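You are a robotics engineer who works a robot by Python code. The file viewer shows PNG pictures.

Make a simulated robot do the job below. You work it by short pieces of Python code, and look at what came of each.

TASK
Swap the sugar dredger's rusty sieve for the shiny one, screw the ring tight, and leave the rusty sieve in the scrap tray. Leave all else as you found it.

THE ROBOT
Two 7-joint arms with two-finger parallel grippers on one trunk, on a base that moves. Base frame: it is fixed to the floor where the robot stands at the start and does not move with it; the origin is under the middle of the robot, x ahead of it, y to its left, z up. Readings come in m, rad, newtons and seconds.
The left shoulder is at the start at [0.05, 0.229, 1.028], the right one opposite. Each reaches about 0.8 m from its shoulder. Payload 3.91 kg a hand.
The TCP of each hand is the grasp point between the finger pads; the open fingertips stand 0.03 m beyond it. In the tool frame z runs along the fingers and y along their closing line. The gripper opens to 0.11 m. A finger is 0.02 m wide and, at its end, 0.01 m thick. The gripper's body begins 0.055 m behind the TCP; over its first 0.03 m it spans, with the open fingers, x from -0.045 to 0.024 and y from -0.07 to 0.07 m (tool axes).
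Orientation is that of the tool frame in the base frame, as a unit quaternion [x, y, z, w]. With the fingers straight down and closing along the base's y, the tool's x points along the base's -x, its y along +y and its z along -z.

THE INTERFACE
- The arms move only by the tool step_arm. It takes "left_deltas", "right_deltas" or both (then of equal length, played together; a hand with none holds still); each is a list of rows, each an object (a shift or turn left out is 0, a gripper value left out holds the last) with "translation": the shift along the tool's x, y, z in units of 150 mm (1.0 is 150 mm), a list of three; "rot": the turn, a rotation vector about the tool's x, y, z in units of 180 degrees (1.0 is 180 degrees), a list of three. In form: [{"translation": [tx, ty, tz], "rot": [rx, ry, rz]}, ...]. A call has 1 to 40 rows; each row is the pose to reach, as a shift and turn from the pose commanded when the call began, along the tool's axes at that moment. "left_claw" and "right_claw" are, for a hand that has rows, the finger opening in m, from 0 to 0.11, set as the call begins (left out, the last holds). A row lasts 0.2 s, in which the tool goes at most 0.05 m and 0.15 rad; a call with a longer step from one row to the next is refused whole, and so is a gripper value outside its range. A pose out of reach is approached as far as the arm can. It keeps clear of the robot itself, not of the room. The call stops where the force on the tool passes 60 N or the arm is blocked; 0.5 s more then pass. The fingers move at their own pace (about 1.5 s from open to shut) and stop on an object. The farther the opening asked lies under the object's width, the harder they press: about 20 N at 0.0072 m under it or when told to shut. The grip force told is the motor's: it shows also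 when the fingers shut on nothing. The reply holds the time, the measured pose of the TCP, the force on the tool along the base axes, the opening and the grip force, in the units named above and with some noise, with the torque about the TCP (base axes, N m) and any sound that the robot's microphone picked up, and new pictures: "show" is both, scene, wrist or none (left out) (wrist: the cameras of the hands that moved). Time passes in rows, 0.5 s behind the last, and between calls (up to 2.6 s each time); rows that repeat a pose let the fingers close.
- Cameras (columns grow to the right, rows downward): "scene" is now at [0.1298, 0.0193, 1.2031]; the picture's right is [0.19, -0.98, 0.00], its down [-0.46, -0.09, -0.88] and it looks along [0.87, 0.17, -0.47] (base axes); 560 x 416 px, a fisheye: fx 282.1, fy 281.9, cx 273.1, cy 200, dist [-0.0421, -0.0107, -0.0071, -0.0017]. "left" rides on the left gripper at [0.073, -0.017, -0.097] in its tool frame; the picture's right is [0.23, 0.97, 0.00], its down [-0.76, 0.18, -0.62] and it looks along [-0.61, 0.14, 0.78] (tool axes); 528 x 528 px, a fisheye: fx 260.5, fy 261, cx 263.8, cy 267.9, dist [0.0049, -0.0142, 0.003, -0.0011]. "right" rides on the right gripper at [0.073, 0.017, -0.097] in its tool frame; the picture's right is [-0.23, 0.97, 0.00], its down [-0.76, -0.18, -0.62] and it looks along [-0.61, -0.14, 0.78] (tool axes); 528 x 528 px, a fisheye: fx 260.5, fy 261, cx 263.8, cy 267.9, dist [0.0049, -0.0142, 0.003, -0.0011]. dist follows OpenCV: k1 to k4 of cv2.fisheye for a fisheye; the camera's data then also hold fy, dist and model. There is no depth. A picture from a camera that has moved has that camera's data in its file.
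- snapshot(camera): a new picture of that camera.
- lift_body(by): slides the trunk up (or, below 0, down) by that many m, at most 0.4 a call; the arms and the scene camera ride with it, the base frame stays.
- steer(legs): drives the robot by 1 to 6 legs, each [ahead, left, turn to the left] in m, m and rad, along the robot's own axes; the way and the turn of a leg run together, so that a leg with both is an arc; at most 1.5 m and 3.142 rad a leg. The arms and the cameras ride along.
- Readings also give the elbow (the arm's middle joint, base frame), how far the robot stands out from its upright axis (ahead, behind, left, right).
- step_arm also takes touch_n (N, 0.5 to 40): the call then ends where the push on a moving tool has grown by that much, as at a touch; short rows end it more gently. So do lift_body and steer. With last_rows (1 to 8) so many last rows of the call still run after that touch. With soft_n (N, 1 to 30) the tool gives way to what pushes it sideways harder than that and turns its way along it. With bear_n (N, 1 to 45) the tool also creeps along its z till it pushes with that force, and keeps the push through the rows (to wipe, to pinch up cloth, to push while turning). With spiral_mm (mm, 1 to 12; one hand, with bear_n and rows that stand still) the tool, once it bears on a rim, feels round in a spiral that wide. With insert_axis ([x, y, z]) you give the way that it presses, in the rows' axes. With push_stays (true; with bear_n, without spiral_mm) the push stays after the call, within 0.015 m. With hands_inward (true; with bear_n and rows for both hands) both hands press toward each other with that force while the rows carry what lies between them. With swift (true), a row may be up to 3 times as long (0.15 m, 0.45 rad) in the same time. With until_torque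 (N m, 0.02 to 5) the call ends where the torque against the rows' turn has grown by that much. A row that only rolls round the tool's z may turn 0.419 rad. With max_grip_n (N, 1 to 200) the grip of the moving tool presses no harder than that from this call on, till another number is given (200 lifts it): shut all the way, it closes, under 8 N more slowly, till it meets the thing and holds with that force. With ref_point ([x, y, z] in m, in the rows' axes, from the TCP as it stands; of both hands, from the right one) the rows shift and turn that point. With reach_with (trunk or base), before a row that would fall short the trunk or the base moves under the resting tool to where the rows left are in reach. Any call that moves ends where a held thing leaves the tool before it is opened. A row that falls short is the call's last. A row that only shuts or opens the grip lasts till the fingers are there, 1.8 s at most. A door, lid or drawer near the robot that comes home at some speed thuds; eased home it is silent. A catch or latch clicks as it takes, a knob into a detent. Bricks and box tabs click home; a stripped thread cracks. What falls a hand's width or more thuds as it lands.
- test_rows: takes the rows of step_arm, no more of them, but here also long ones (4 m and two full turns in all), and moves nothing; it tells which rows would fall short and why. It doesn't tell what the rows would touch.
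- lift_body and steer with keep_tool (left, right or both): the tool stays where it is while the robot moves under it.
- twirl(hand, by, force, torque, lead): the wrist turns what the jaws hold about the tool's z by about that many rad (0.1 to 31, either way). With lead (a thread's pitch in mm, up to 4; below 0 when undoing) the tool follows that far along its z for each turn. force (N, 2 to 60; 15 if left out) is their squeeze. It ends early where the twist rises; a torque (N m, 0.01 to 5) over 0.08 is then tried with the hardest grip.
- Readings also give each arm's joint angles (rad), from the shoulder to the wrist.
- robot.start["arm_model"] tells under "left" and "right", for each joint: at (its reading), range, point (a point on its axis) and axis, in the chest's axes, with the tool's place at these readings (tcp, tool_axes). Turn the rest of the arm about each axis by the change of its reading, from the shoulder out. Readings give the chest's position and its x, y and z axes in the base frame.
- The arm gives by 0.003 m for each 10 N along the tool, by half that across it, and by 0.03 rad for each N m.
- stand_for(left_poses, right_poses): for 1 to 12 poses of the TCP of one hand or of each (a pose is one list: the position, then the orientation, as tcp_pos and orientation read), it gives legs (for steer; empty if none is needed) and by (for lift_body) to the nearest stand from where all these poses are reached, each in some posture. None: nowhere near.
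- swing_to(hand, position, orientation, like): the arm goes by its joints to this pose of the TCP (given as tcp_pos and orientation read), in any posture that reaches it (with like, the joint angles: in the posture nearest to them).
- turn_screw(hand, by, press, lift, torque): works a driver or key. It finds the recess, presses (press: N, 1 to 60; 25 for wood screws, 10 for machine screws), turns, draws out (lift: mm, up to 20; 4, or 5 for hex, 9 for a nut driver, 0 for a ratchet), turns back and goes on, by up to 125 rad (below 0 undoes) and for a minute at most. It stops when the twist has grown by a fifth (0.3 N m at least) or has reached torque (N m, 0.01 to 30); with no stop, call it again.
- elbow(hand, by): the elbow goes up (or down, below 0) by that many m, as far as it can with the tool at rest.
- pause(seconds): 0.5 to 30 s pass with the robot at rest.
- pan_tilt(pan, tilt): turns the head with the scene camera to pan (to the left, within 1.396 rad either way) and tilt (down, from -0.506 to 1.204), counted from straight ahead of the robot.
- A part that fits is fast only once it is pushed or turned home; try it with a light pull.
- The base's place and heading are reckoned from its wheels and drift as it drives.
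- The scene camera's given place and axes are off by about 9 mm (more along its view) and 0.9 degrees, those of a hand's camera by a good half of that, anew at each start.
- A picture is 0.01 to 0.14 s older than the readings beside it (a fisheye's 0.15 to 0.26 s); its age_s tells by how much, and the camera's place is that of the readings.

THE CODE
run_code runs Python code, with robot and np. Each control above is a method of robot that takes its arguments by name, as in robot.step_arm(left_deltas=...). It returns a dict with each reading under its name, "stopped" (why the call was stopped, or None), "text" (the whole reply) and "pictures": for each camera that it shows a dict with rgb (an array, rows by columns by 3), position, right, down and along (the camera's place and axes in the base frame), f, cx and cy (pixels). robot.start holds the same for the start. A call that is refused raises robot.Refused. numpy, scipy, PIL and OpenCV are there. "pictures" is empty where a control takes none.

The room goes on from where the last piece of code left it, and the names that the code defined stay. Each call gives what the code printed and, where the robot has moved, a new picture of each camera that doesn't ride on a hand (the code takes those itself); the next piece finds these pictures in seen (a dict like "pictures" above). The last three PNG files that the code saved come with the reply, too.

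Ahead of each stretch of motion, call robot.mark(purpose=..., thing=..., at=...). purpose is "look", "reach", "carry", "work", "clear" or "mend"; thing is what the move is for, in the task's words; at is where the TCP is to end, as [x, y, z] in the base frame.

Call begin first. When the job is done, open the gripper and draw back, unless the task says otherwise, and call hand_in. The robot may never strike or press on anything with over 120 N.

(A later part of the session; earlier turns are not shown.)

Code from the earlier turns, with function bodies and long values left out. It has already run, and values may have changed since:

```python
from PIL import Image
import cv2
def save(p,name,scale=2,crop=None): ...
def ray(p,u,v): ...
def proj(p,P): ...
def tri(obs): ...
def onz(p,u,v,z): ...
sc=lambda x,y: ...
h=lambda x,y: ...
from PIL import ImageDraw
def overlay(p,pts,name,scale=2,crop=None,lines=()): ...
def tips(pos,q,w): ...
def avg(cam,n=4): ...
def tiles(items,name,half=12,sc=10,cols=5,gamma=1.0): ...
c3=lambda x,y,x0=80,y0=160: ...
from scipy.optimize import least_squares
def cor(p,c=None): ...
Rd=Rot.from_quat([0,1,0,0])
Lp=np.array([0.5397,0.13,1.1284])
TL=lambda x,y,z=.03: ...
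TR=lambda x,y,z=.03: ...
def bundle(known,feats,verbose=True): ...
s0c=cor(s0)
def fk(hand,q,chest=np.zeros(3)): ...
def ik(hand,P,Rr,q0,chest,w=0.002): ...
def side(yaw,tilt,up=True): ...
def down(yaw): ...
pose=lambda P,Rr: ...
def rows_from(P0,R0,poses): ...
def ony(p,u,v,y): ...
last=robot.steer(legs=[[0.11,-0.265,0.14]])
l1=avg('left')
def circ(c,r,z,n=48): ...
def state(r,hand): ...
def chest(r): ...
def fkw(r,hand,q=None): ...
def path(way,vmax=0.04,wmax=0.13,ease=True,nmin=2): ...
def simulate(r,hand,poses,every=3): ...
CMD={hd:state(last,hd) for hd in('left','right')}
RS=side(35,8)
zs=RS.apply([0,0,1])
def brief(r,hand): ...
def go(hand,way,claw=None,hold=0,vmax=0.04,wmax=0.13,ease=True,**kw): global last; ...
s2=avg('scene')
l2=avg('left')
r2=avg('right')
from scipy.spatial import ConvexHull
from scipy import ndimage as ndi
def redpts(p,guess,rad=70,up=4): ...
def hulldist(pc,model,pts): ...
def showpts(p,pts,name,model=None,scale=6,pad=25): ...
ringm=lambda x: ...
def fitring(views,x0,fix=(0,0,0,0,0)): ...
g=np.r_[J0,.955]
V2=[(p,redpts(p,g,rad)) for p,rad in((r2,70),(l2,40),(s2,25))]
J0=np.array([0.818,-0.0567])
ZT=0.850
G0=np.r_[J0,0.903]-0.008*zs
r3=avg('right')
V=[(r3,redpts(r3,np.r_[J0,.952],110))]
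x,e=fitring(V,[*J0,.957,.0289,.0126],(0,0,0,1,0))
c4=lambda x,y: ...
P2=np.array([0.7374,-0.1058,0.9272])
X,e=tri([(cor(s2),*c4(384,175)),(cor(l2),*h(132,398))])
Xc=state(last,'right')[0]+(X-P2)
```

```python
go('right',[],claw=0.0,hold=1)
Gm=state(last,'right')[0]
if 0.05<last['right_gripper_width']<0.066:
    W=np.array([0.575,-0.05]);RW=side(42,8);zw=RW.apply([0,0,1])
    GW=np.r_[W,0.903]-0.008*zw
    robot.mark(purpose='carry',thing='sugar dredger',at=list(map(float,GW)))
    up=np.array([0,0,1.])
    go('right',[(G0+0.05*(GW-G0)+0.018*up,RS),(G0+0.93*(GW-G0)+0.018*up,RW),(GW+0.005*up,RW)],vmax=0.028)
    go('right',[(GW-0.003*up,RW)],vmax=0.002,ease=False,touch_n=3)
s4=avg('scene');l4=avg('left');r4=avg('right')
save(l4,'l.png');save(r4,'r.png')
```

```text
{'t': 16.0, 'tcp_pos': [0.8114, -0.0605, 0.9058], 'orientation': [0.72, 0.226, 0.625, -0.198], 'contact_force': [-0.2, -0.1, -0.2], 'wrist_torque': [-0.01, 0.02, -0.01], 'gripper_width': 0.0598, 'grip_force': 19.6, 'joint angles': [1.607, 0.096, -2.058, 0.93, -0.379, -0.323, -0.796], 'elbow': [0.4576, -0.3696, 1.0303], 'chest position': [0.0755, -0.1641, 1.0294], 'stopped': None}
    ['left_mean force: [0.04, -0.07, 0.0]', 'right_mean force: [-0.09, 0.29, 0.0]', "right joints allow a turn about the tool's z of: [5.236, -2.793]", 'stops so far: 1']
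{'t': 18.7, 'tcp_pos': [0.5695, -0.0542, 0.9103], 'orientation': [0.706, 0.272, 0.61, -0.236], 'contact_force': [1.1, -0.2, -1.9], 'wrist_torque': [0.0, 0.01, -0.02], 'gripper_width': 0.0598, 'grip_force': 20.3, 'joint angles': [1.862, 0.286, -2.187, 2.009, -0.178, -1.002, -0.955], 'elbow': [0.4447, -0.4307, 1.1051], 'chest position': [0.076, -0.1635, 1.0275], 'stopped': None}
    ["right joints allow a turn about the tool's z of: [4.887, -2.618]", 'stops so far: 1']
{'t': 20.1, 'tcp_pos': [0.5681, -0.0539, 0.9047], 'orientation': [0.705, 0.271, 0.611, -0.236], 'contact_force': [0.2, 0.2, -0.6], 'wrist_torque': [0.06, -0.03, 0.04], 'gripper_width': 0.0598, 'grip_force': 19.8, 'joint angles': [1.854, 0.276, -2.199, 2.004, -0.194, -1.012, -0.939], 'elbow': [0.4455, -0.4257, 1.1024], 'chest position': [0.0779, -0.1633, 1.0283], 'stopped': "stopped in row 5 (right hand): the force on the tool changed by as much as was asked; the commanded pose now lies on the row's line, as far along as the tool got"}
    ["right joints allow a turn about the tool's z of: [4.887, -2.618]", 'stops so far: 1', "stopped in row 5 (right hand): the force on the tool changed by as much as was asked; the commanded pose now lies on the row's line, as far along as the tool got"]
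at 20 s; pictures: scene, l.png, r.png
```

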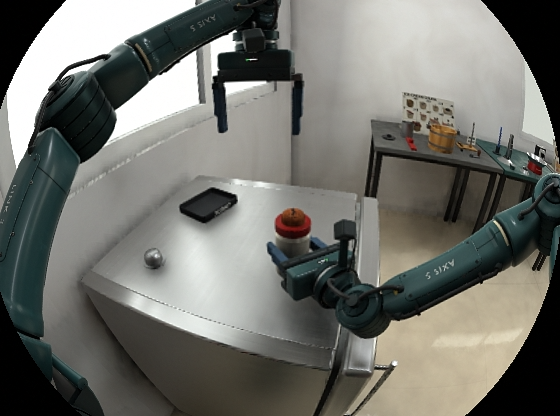

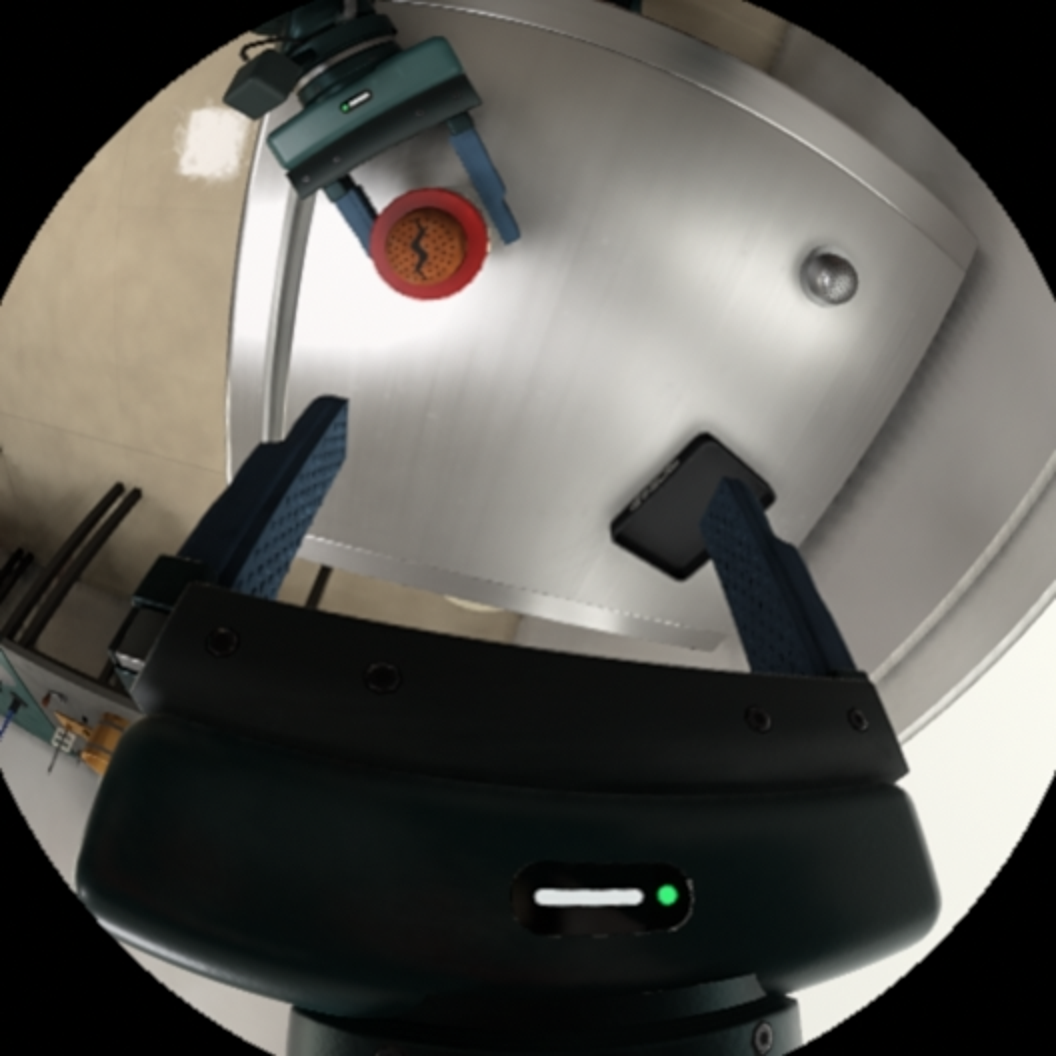

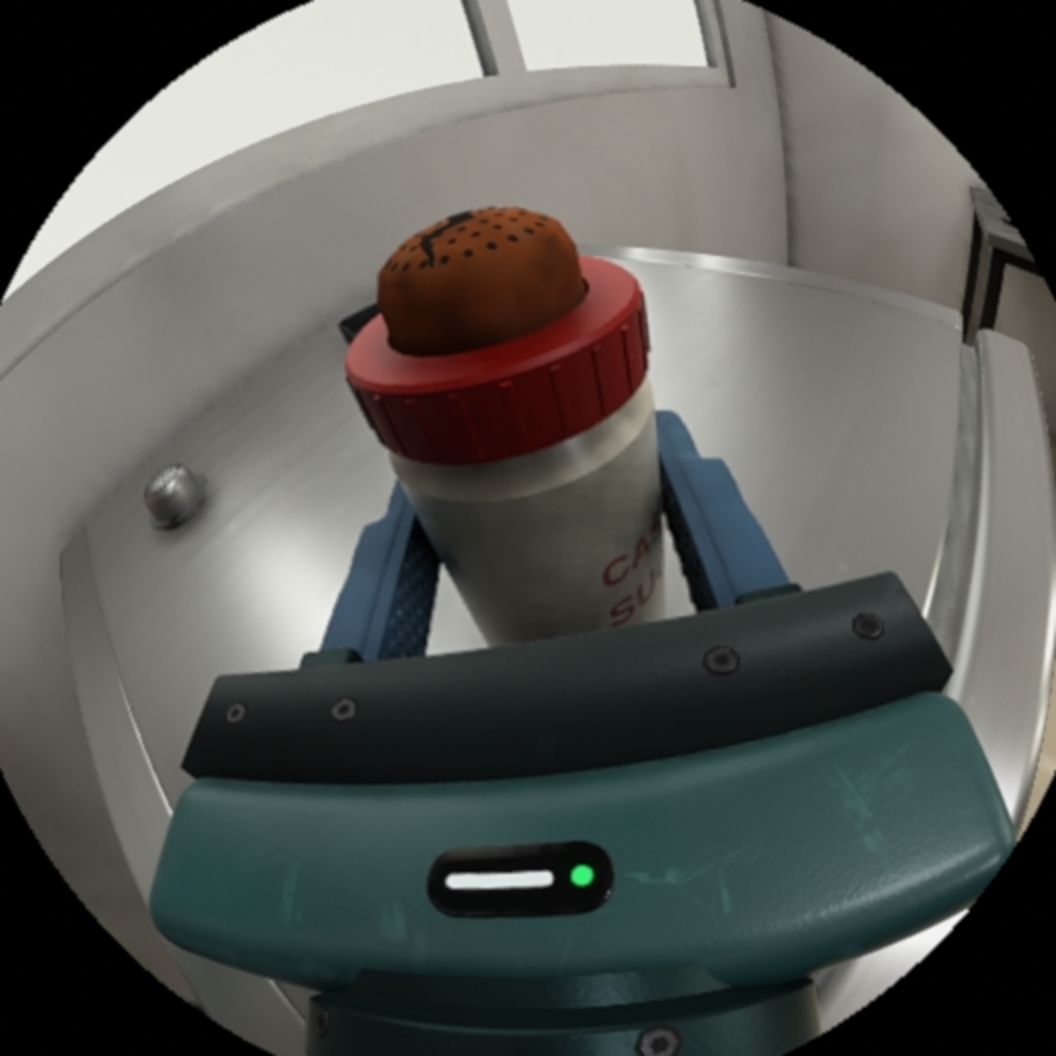

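```python
def snap_edges(p,uv,nrm,rng=3.0,minG=12):
    im=ndi.gaussian_filter(p['rgb'].astype(float),(0.5,0.5,0));t=np.arange(-rng-.5,rng+.51,.1);out=[];ok=[]
    for q,n in zip(uv,nrm):
        xy=q+np.outer(t,n);pr=np.stack([ndi.map_coordinates(im[...,c],[xy[:,1],xy[:,0]],order=1) for c in range(3)],1)
        g=np.linalg.norm(pr[10:]-pr[:-10],axis=1);g=ndi.gaussian_filter1d(g,3);k=np.argmax(g)
        out.append(q+t[5+k]*n);ok.append(g[k]>minG and 0<k<len(g)-1)
    return np.array(out),np.array(ok)
def curve_edges(p,P,rng=3,minG=12):
    uv=proj(cor(p),P);tg=np.gradient(uv,axis=0);tg/=np.linalg.norm(tg,axis=1)[:,None];e,ok=snap_edges(p,uv,np.c_[tg[:,1],-tg[:,0]],rng,minG);return e[ok]
def hull_edges(p,model,rng=3,minG=12,step=2,excl=None):
    uv=proj(cor(p),model);H=ConvexHull(uv);v=uv[np.r_[H.vertices,H.vertices[0]]]
    s=np.r_[0,np.cumsum(np.linalg.norm(np.diff(v,axis=0),axis=1))];t=np.arange(0,s[-1],step)
    q=np.c_[np.interp(t,s,v[:,0]),np.interp(t,s,v[:,1])];tg=np.gradient(q,axis=0);tg/=np.linalg.norm(tg,axis=1)[:,None]
    e,ok=snap_edges(p,q,np.c_[tg[:,1],-tg[:,0]],rng,minG)
    if excl is not None: ok&=hulldist(cor(p),excl,e)>2.5
    return e[ok]
g=np.r_[W,.952]
V4=[(p,redpts(p,g,rad)) for p,rad in((r4,110),(l4,50),(s4,35))]
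x,e=fitring(V4,[*W,.959,.03,.015]);print(x,e)
domem=lambda x:np.vstack([circ(x[:2],.0195,x[2]),circ(x[:2],.0195,x[2]+.013),circ(x[:2],.008,x[2]+.02)])
for it in range(2):
    V4=[(p,hull_edges(p,np.vstack(ringm(x)),3.5,excl=domem(x))) for p in(r4,l4,s4)]
    x,e=fitring(V4,x);print(x,e)
for v in V4: print(v[0]['cam'],fitring([v],x,(0,0,1,1,1)),fitring([v],x,(0,0,0,1,1)))
X4=x
bm=[circ(x[:2],.0305,z) for z in(ZT+.003,.89,.933)]
showpts(*V4[0],'r.png',ringm(x)+bm,4,100);showpts(*V4[1],'l.png',ringm(x),8);showpts(*V4[2],'s.png',ringm(x)+bm,8,40)
print(fkw(last,'right')[0],fkw(last,'left')[0],state(last,'left')[0])
```

```text
[ 0.5753 -0.0492  0.9586  0.0288  0.0142] 0.5049130937708562
[ 0.5752 -0.0491  0.9593  0.0295  0.0144] 0.43578591971624225
[ 0.5752 -0.0492  0.9593  0.0295  0.0144] 0.45967339019282877
right (array([ 0.5752, -0.0491,  0.9593,  0.0295,  0.0144]), np.float64(0.46217468876010875)) (array([ 0.5752, -0.0492,  0.9593,  0.0295,  0.0144]), np.float64(0.46215767577192607))
left (array([ 0.5753, -0.0493,  0.9593,  0.0295,  0.0144]), np.float64(0.4332200846254708)) (array([ 0.5754, -0.0494,  0.9589,  0.0295,  0.0144]), np.float64(0.4352225026500205))
scene (array([ 0.5739, -0.0492,  0.9593,  0.0295,  0.0144]), np.float64(0.22469192944606442)) (array([ 0.5706, -0.0499,  0.9619,  0.0295,  0.0144]), np.float64(0.1870243729820586))
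[ 0.5701 -0.0539  0.9049] [0.6029 0.0168 1.1274] [0.6014 0.0166 1.1275]
at 20 s; pictures: r.png, l.png, s.png
```

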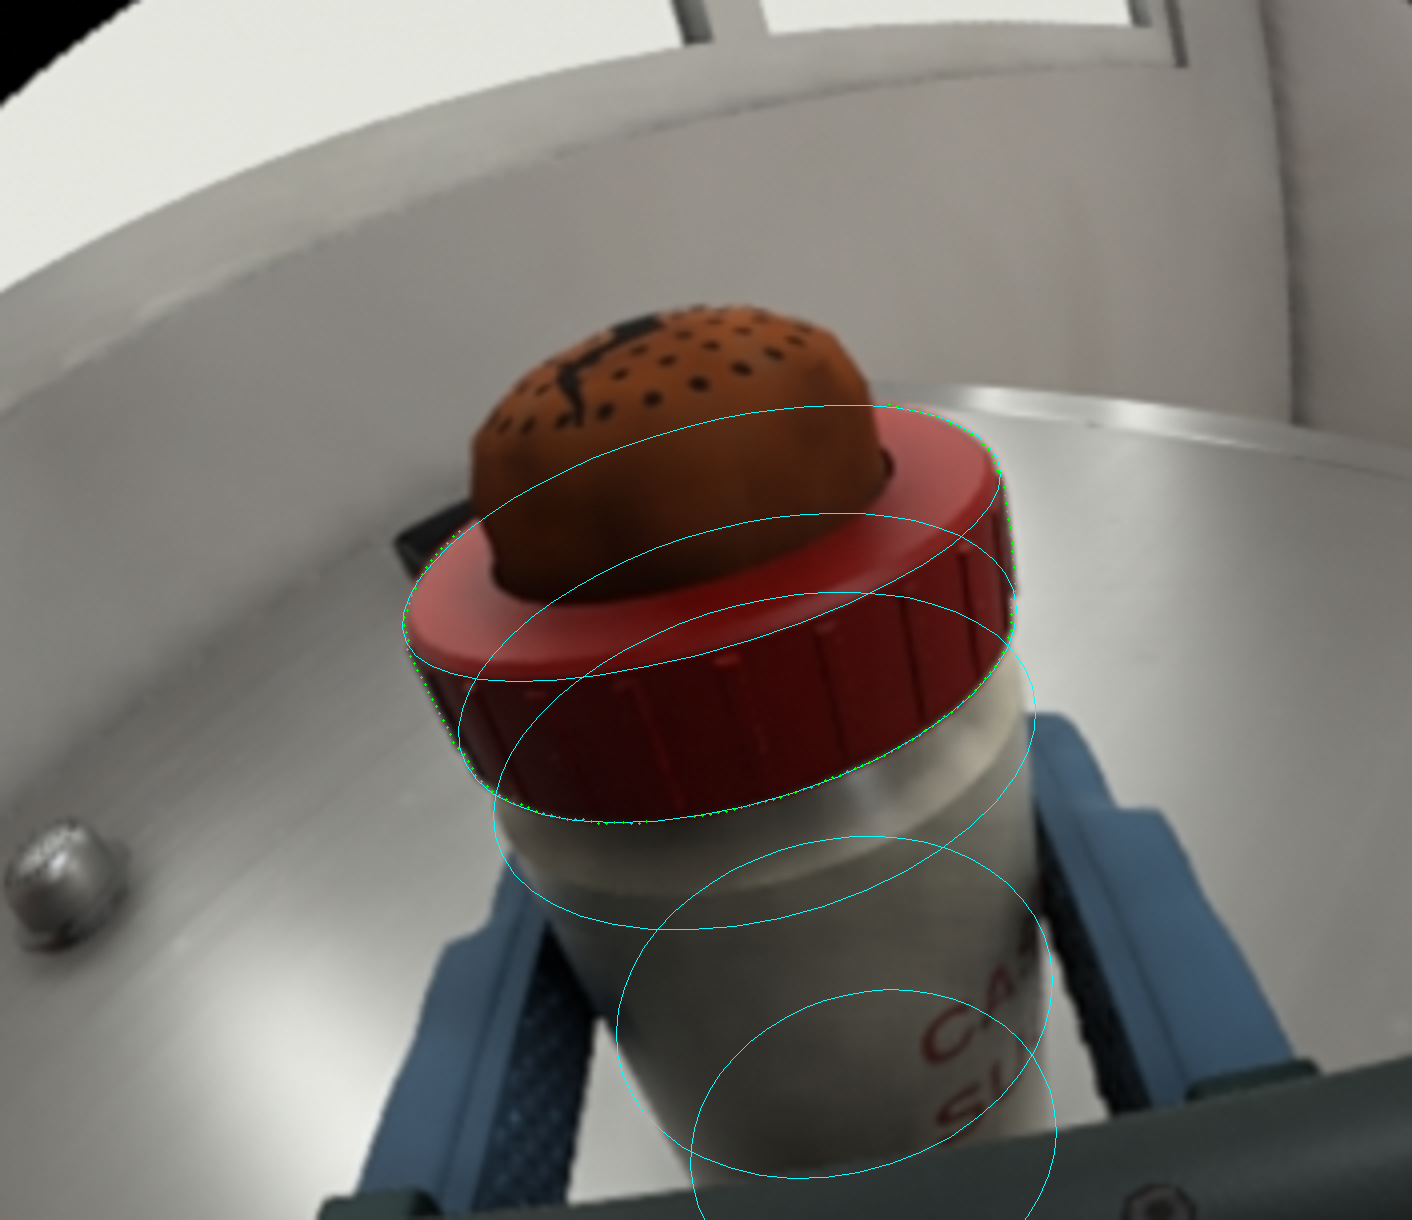

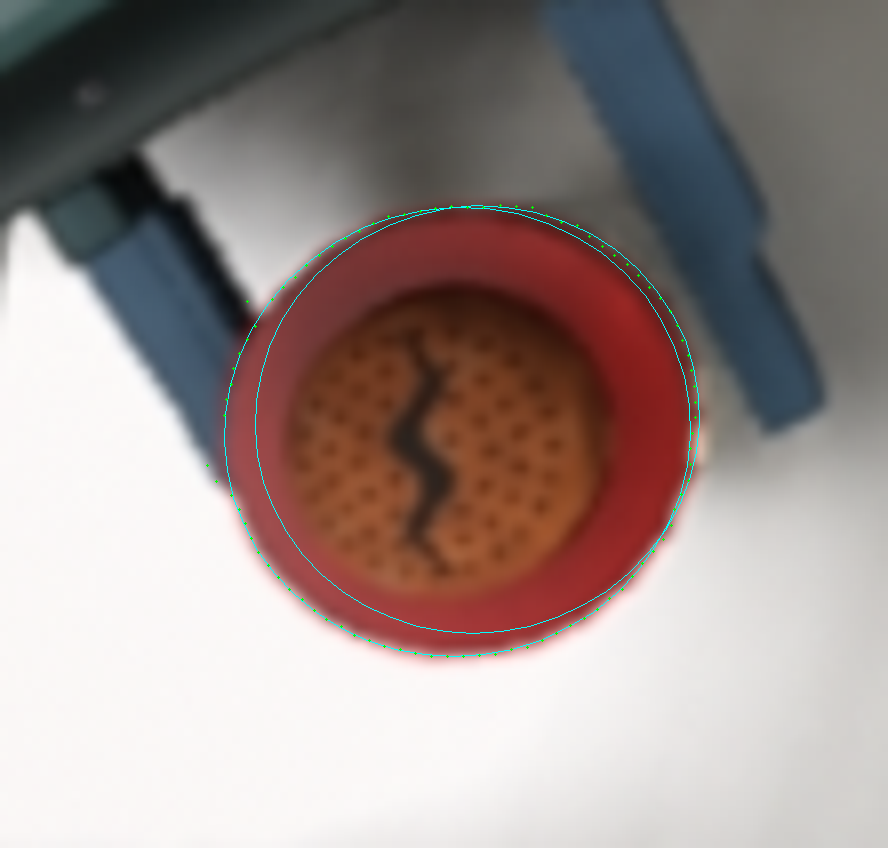

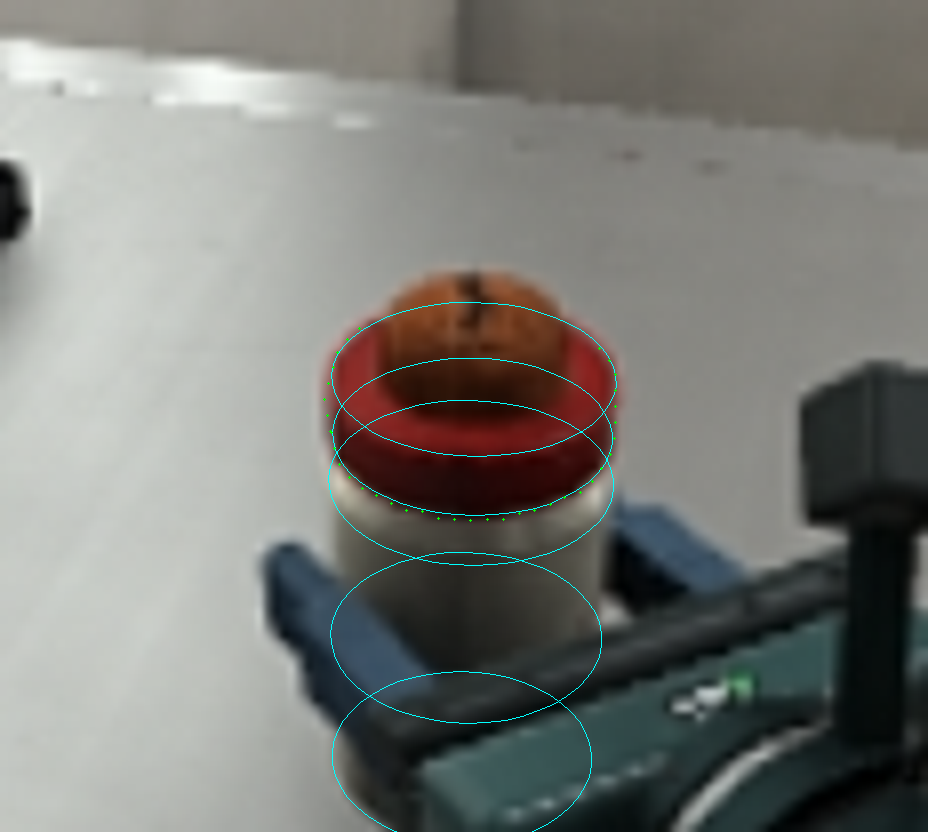

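```python
C=X4[:2].copy();RL=down(5)
robot.mark(purpose='reach',thing='ring',at=[*map(float,C),0.9755])
go('left',[([*C,1.035],RL),([*C,0.9755],RL)],claw=0.078,vmax=0.025)
l5=avg('left');r5=avg('right')
x=X4
for it in range(2):
    V5=[(p,hull_edges(p,np.vstack(ringm(x)),3.5,excl=domem(x))) for p in(l5,)]
    x,e=fitring(V5,X4,(0,0,0,1,1));print(x,e)
print(fitring(V5,X4,(0,0,1,1,1)))
overlay(cor(l5),[],'l.png',2,None,ringm(X4));overlay(cor(r5),tips(last['left_tcp_pos'],last['left_orientation'],last['left_gripper_width']),'r.png',2,None,ringm(X4))
```

```text
{'t': 22.4, 'tcp_pos': [0.575, -0.0486, 0.9764], 'orientation': [-0.043, 0.999, 0.001, 0.0], 'contact_force': [0.1, -0.9, -0.6], 'wrist_torque': [-0.01, -0.01, -0.01], 'gripper_width': 0.0781, 'grip_force': 0.1, 'joint angles': [1.986, 0.318, -1.761, 1.332, -1.178, 1.614, -2.162], 'elbow': [0.3736, 0.1713, 1.1453], 'chest position': [0.0761, -0.1623, 1.0274], 'stopped': None}
    ["left joints allow a turn about the tool's z of: [0.873, -5.411]", 'stops so far: 1']
[ 0.5746 -0.0485  0.9574  0.0295  0.0144] 0.6993401659171179
[ 0.5746 -0.0485  0.9573  0.0295  0.0144] 0.6328821362503547
(array([ 0.574 , -0.0487,  0.9593,  0.0295,  0.0144]), np.float64(0.929857059644542))
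at 22 s; pictures: scene, l.png, r.png
```

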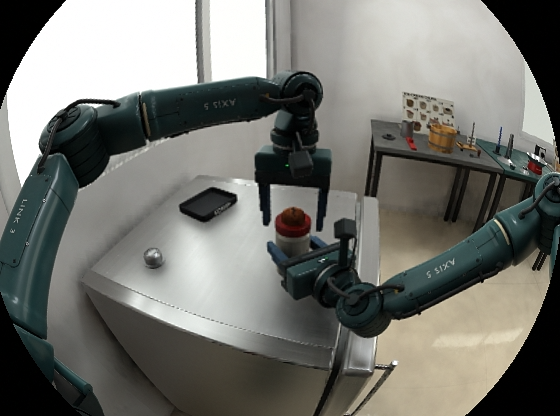

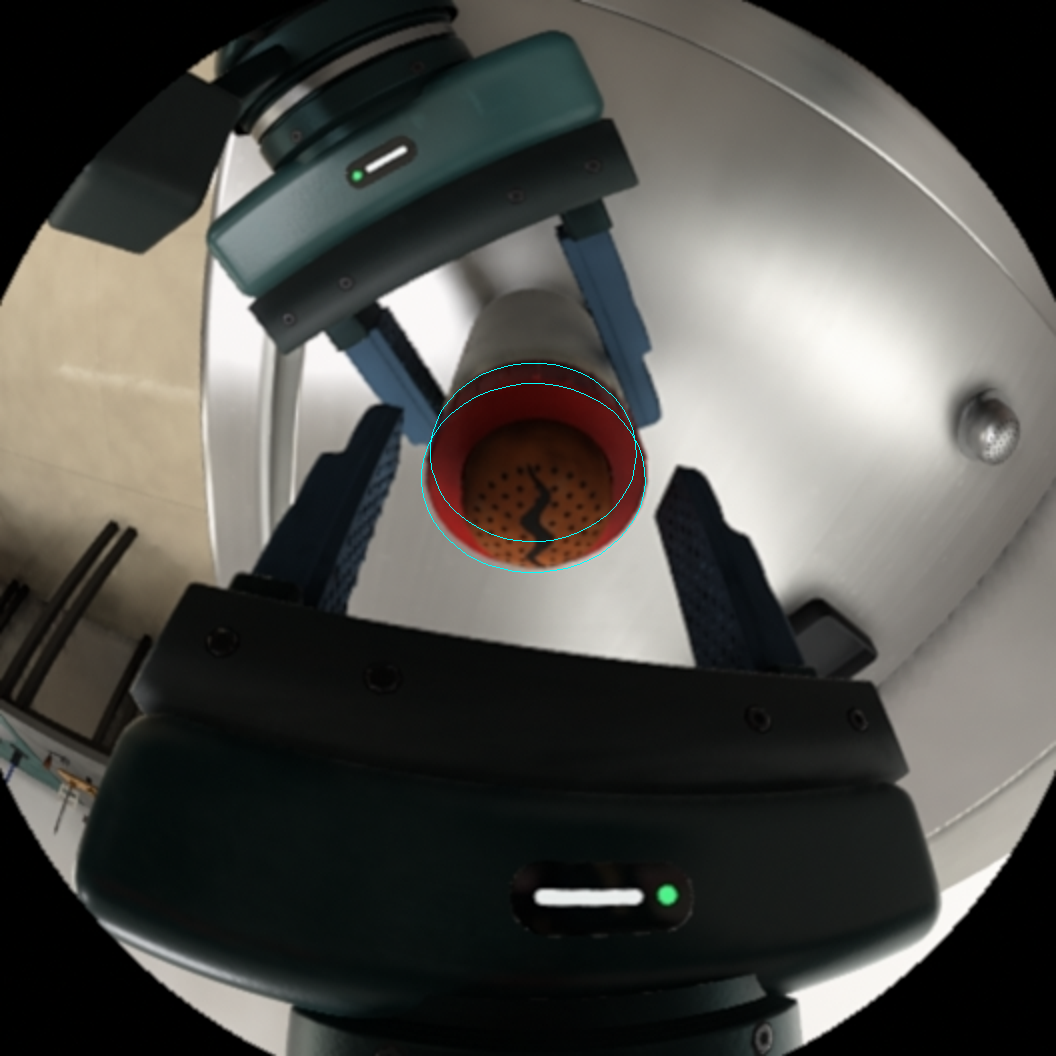

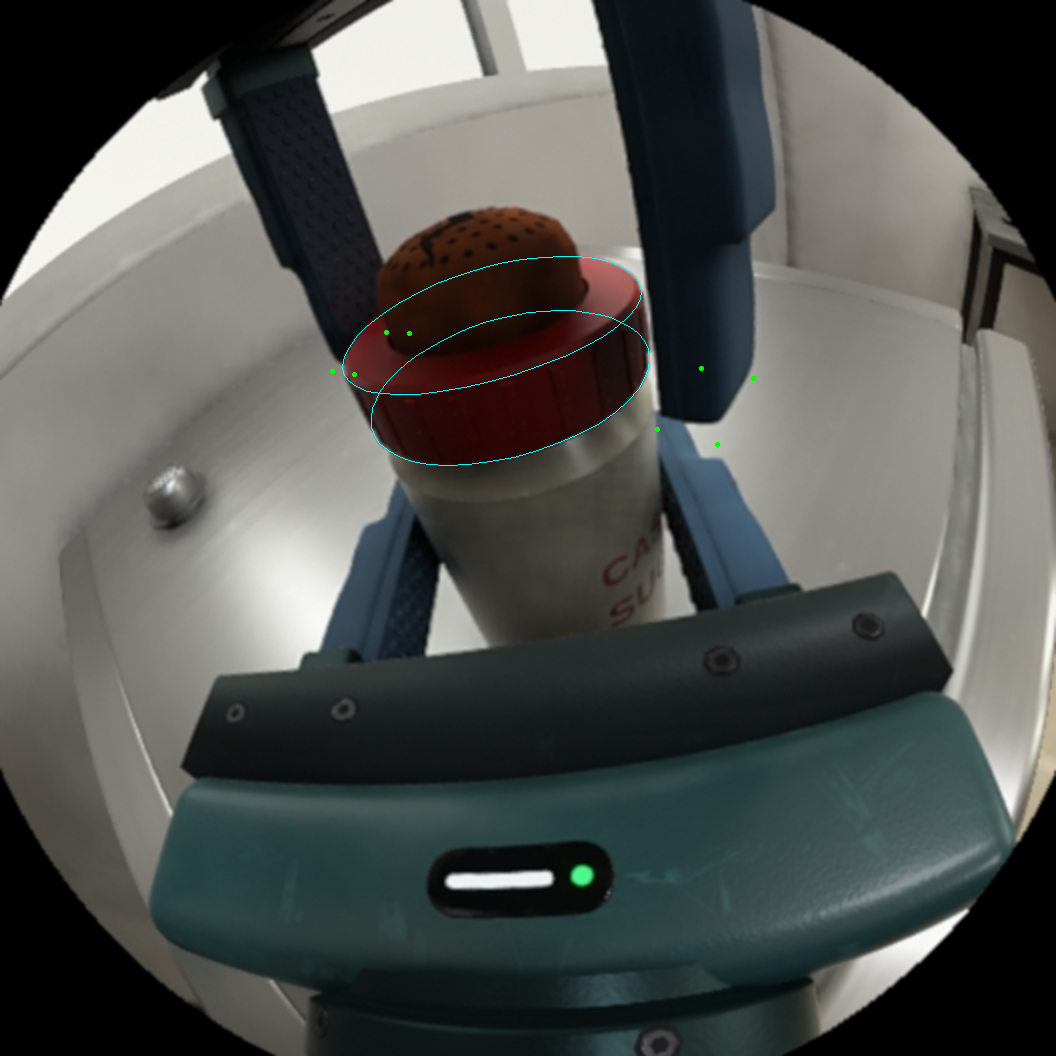

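```python
robot.mark(purpose='work',thing='ring',at=[*map(float,C),0.981])
last=robot.twirl(hand='left',by=-12.0,force=20,torque=1.2,lead=-3)
print(last['text'])
CMD['left']=state(last,'left')
l6=avg('left');r6=avg('right');save(l6,'l.png');overlay(cor(r6),[],'r.png',2,None,ringm(X4))
```

```text
t: 51.4
left_tcp_pos: [0.5765, -0.0475, 0.9827]
left_orientation: [0.971, -0.239, -0.003, 0.006]
left_contact_force: [-0.5, 0.3, -0.5]
left_mean force: [-0.23, -0.3, -1.37]
left_wrist_torque: [-0.04, -0.03, 0.0]
left_gripper_width: 0.0736
left_grip_force: 0.0
left_joint angles: [1.932, 0.323, -1.656, 1.314, -1.234, 1.686, 0.419]
left_elbow: [0.3757, 0.1747, 1.1304]
right_tcp_pos: [0.5681, -0.0544, 0.9079]
right_orientation: [0.704, 0.271, 0.613, -0.235]
right_contact_force: [-0.2, -0.6, -1.9]
right_mean force: [0.02, 0.36, -0.64]
right_wrist_torque: [-0.03, 0.0, -0.02]
right_gripper_width: 0.0598
right_grip_force: 20.3
right_joint angles: [1.859, 0.279, -2.196, 2.007, -0.19, -1.012, -0.942]
right_elbow: [0.4472, -0.4304, 1.1005]
trunk travel left (down, up): [-0.247, 0.256]
robot x, y, heading: [0.0756, -0.1645, 0.095]
stands out: [0.605, 0.295, 0.373, 0.364]
chest position: [0.0762, -0.1622, 1.0274]
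chest axes: [[0.9956, 0.0935, -0.0002], [-0.0935, 0.9956, 0.0], [0.0002, 0.0, 1.0]]
head pan, tilt: [0.188, 0.492]
stops so far: 1
fingers rolled: -12.008
strokes: 5
at 51 s; pictures: scene, l.png, r.png
```

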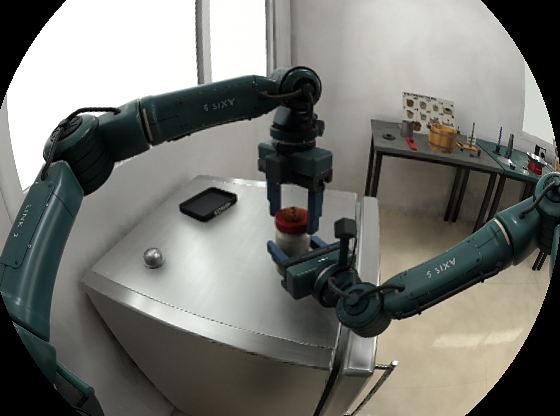

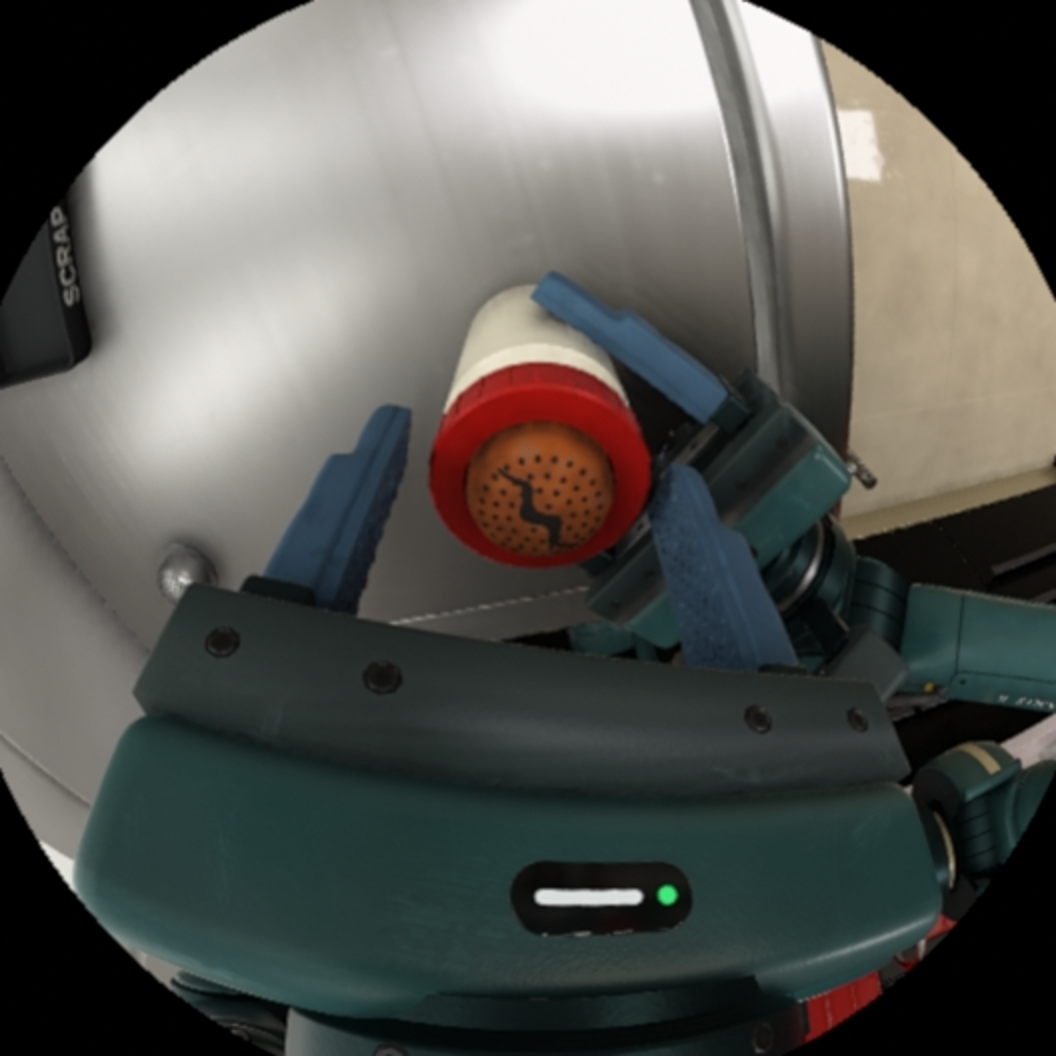

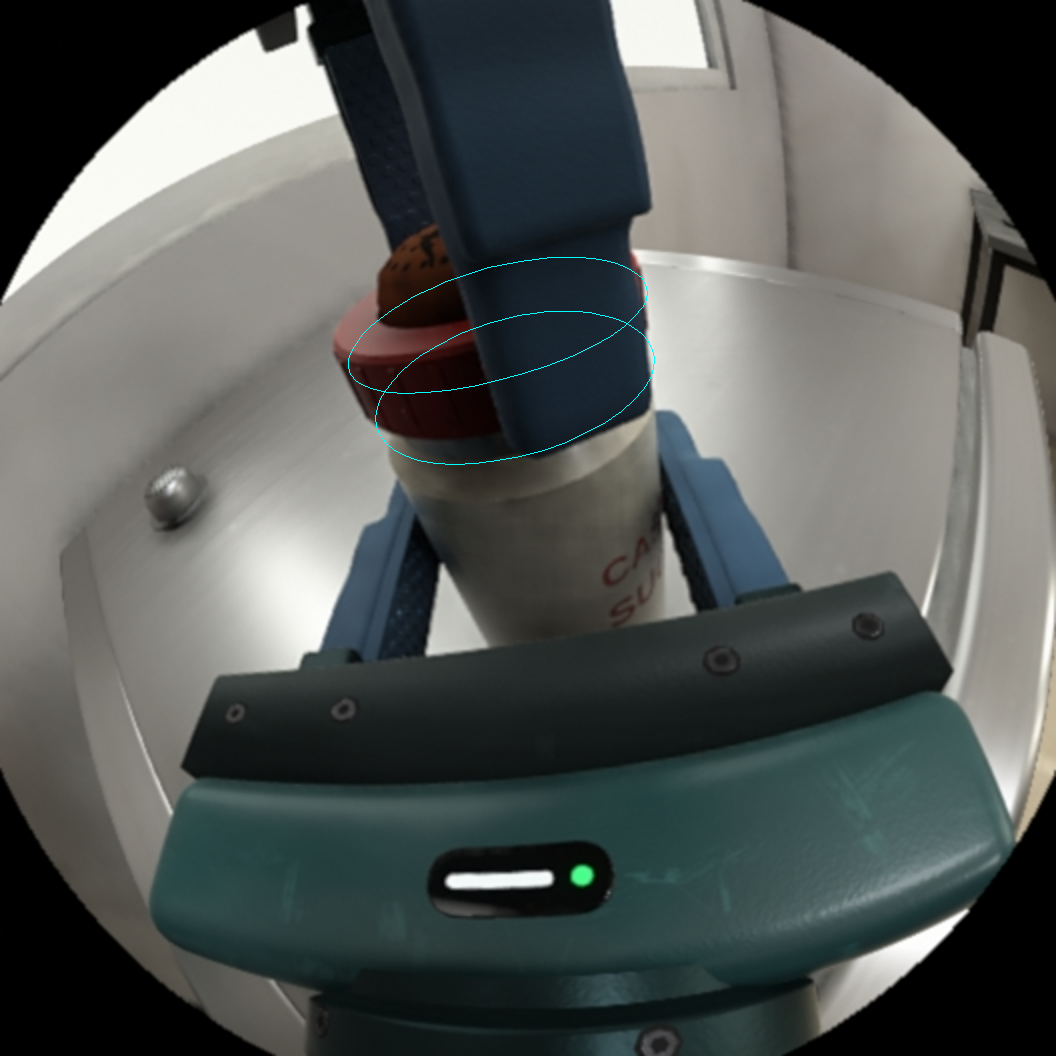

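```python
robot.mark(purpose='work',thing='ring',at=[*map(float,C),0.986])
last=robot.twirl(hand='left',by=-7.5,force=20,torque=1.2,lead=-3)
print(last['text'])
CMD['left']=state(last,'left')
l6=avg('left');r6=avg('right');save(l6,'l.png');overlay(cor(r6),[],'r.png',2,None,ringm(X4))
```

```text
t: 57.6
left_tcp_pos: [0.5746, -0.0477, 0.9882]
left_orientation: [0.484, 0.875, -0.006, -0.003]
left_contact_force: [0.0, -0.7, 0.8]
left_wrist_torque: [0.0, 0.06, -0.04]
left_gripper_width: 0.0588
left_grip_force: 20.1
left_joint angles: [2.089, 0.29, -1.895, 1.304, -1.038, 1.559, 2.965]
left_elbow: [0.3628, 0.1639, 1.1722]
right_tcp_pos: [0.5687, -0.053, 0.9066]
right_orientation: [0.703, 0.272, 0.613, -0.237]
right_contact_force: [0.4, -0.2, -1.4]
right_wrist_torque: [0.02, 0.0, 0.0]
right_gripper_width: 0.0598
right_grip_force: 19.7
right_joint angles: [1.861, 0.279, -2.196, 2.007, -0.19, -1.012, -0.942]
right_elbow: [0.4472, -0.4304, 1.1005]
trunk travel left (down, up): [-0.247, 0.256]
robot x, y, heading: [0.0756, -0.1645, 0.095]
stands out: [0.57, 0.295, 0.37, 0.364]
chest position: [0.0762, -0.1622, 1.0274]
chest axes: [[0.9956, 0.0935, -0.0002], [-0.0935, 0.9956, 0.0], [0.0002, 0.0, 1.0]]
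head pan, tilt: [0.188, 0.492]
stops so far: 1
fingers rolled: -2.618
strokes: 2
stopped: it has come off its thread and is still held
at 58 s; pictures: scene, l.png, r.png
```

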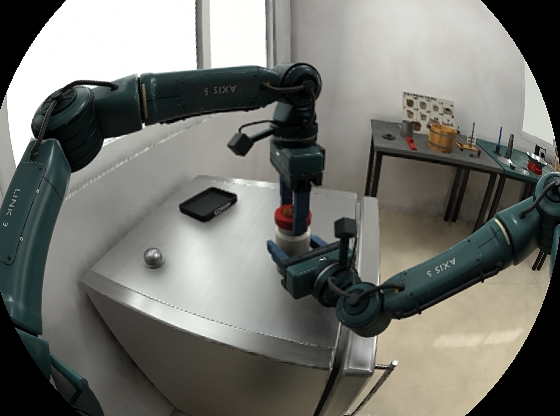

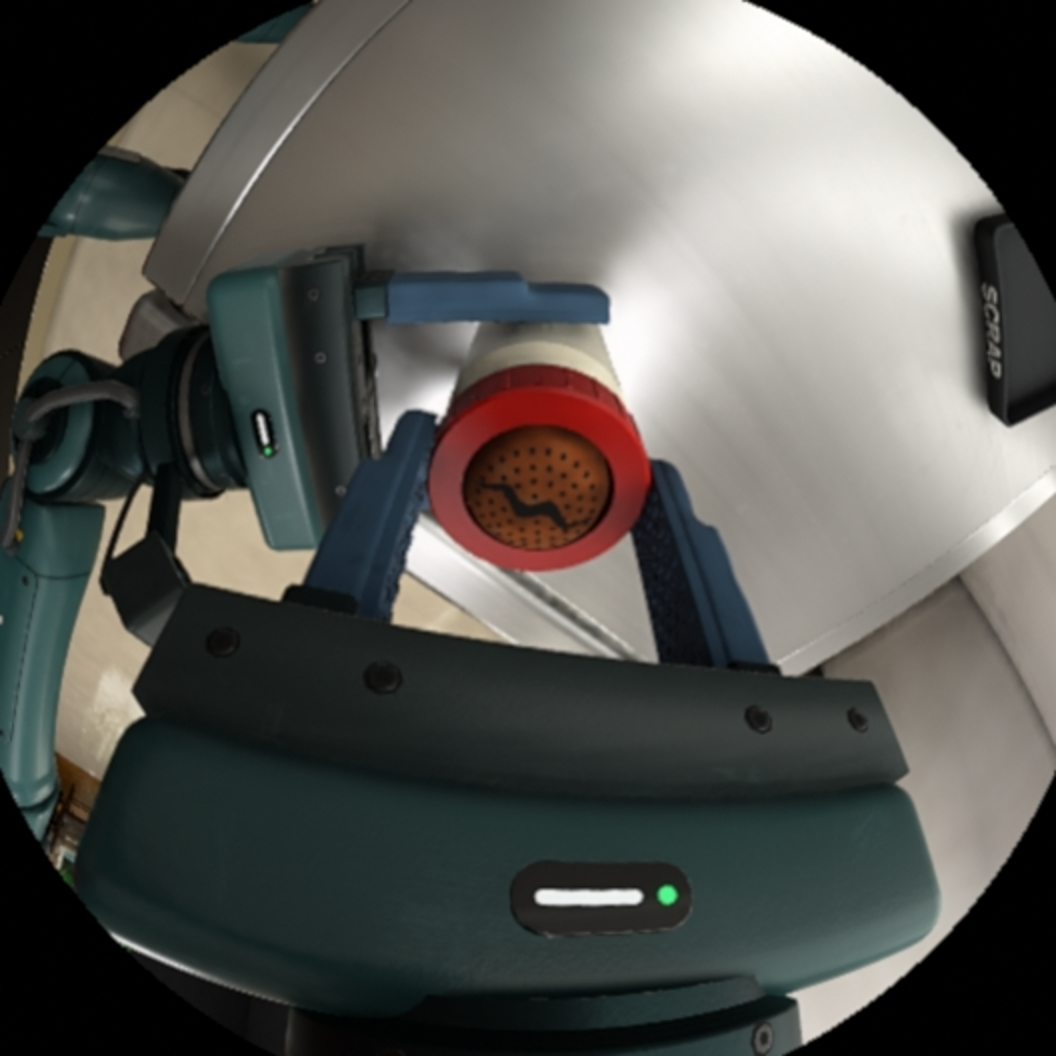

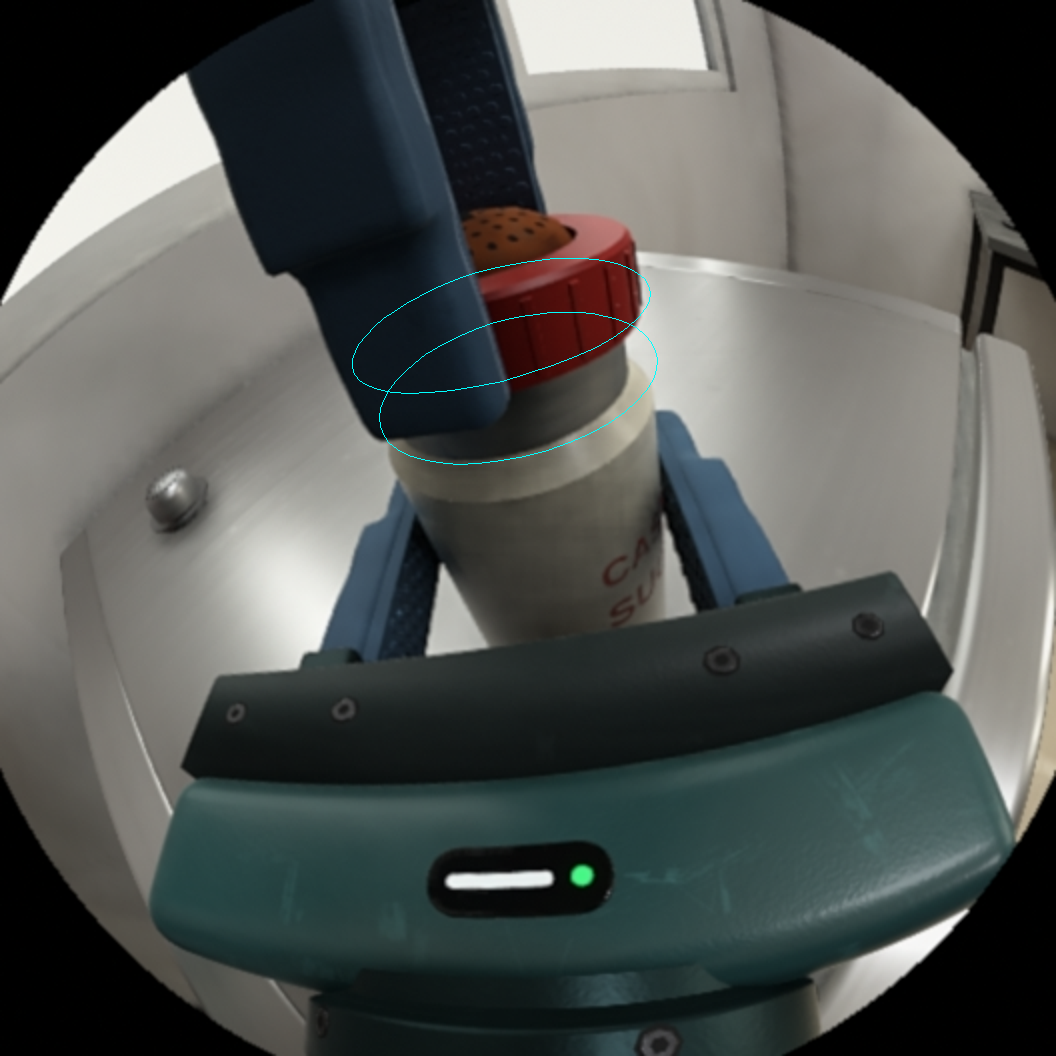

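```python
P0,R0=CMD['left'];P0=(P0+fkw(last,'left')[0])/2;CMD['left']=(P0,R0);print(P0)
RP=np.array([0.585,0.085]);RL=down(192)
robot.mark(purpose='carry',thing='ring',at=[*map(float,RP),0.882])
way=[([P0[0],P0[1],1.012],R0),([P0[0],P0[1]+.002,1.032],down(300)),([0.582,0.045,1.03],down(255)),([*RP,0.96],down(215)),([*RP,0.890],RL)]
pp=path([CMD['left']]+[(np.array(a),b) for a,b in way],0.022);print(len(pp),robot.test_rows(left_deltas=rows_from(*CMD['left'],pp))['text'])
go('left',way,vmax=0.022)
if not last['stopped']:
    go('left',[([*RP,0.876],RL)],vmax=0.002,ease=False,touch_n=2.5)
l7=avg('left');r7=avg('right');s7=avg('scene');save(l7,'l.png');overlay(cor(r7),[],'r.png',2,None)
```

```text
[ 0.5747 -0.0474  0.988 ]
18 every row is in reach
{'t': 61.6, 'tcp_pos': [0.5835, 0.0847, 0.8897], 'orientation': [0.994, 0.105, 0.001, -0.001], 'contact_force': [-0.3, -0.4, 0.1], 'wrist_torque': [-0.03, 0.02, -0.03], 'gripper_width': 0.0588, 'grip_force': 19.4, 'joint angles': [1.834, 0.637, -1.805, 1.456, -1.354, 1.524, 0.902], 'elbow': [0.3432, 0.259, 1.0911], 'chest position': [0.0762, -0.1638, 1.0265], 'stopped': None}
    ["left joints allow a turn about the tool's z of: [3.84, -2.094]", 'stops so far: 1']
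{'t': 63.5, 'tcp_pos': [0.5847, 0.0844, 0.8822], 'orientation': [0.994, 0.105, 0.001, 0.0], 'contact_force': [0.0, 0.5, 0.1], 'wrist_torque': [-0.05, 0.06, -0.02], 'gripper_width': 0.0588, 'grip_force': 19.9, 'joint angles': [1.819, 0.637, -1.808, 1.456, -1.365, 1.508, 0.906], 'elbow': [0.3422, 0.2605, 1.085], 'chest position': [0.0761, -0.1638, 1.0265], 'stopped': "stopped in row 7 (left hand): the force on the tool changed by as much as was asked; the commanded pose now lies on the row's line, as far along as the tool got"}
    ["left joints allow a turn about the tool's z of: [3.84, -2.094]", 'stops so far: 1', "stopped in row 7 (left hand): the force on the tool changed by as much as was asked; the commanded pose now lies on the row's line, as far along as the tool got"]
at 63 s; pictures: scene, l.png, r.png
```

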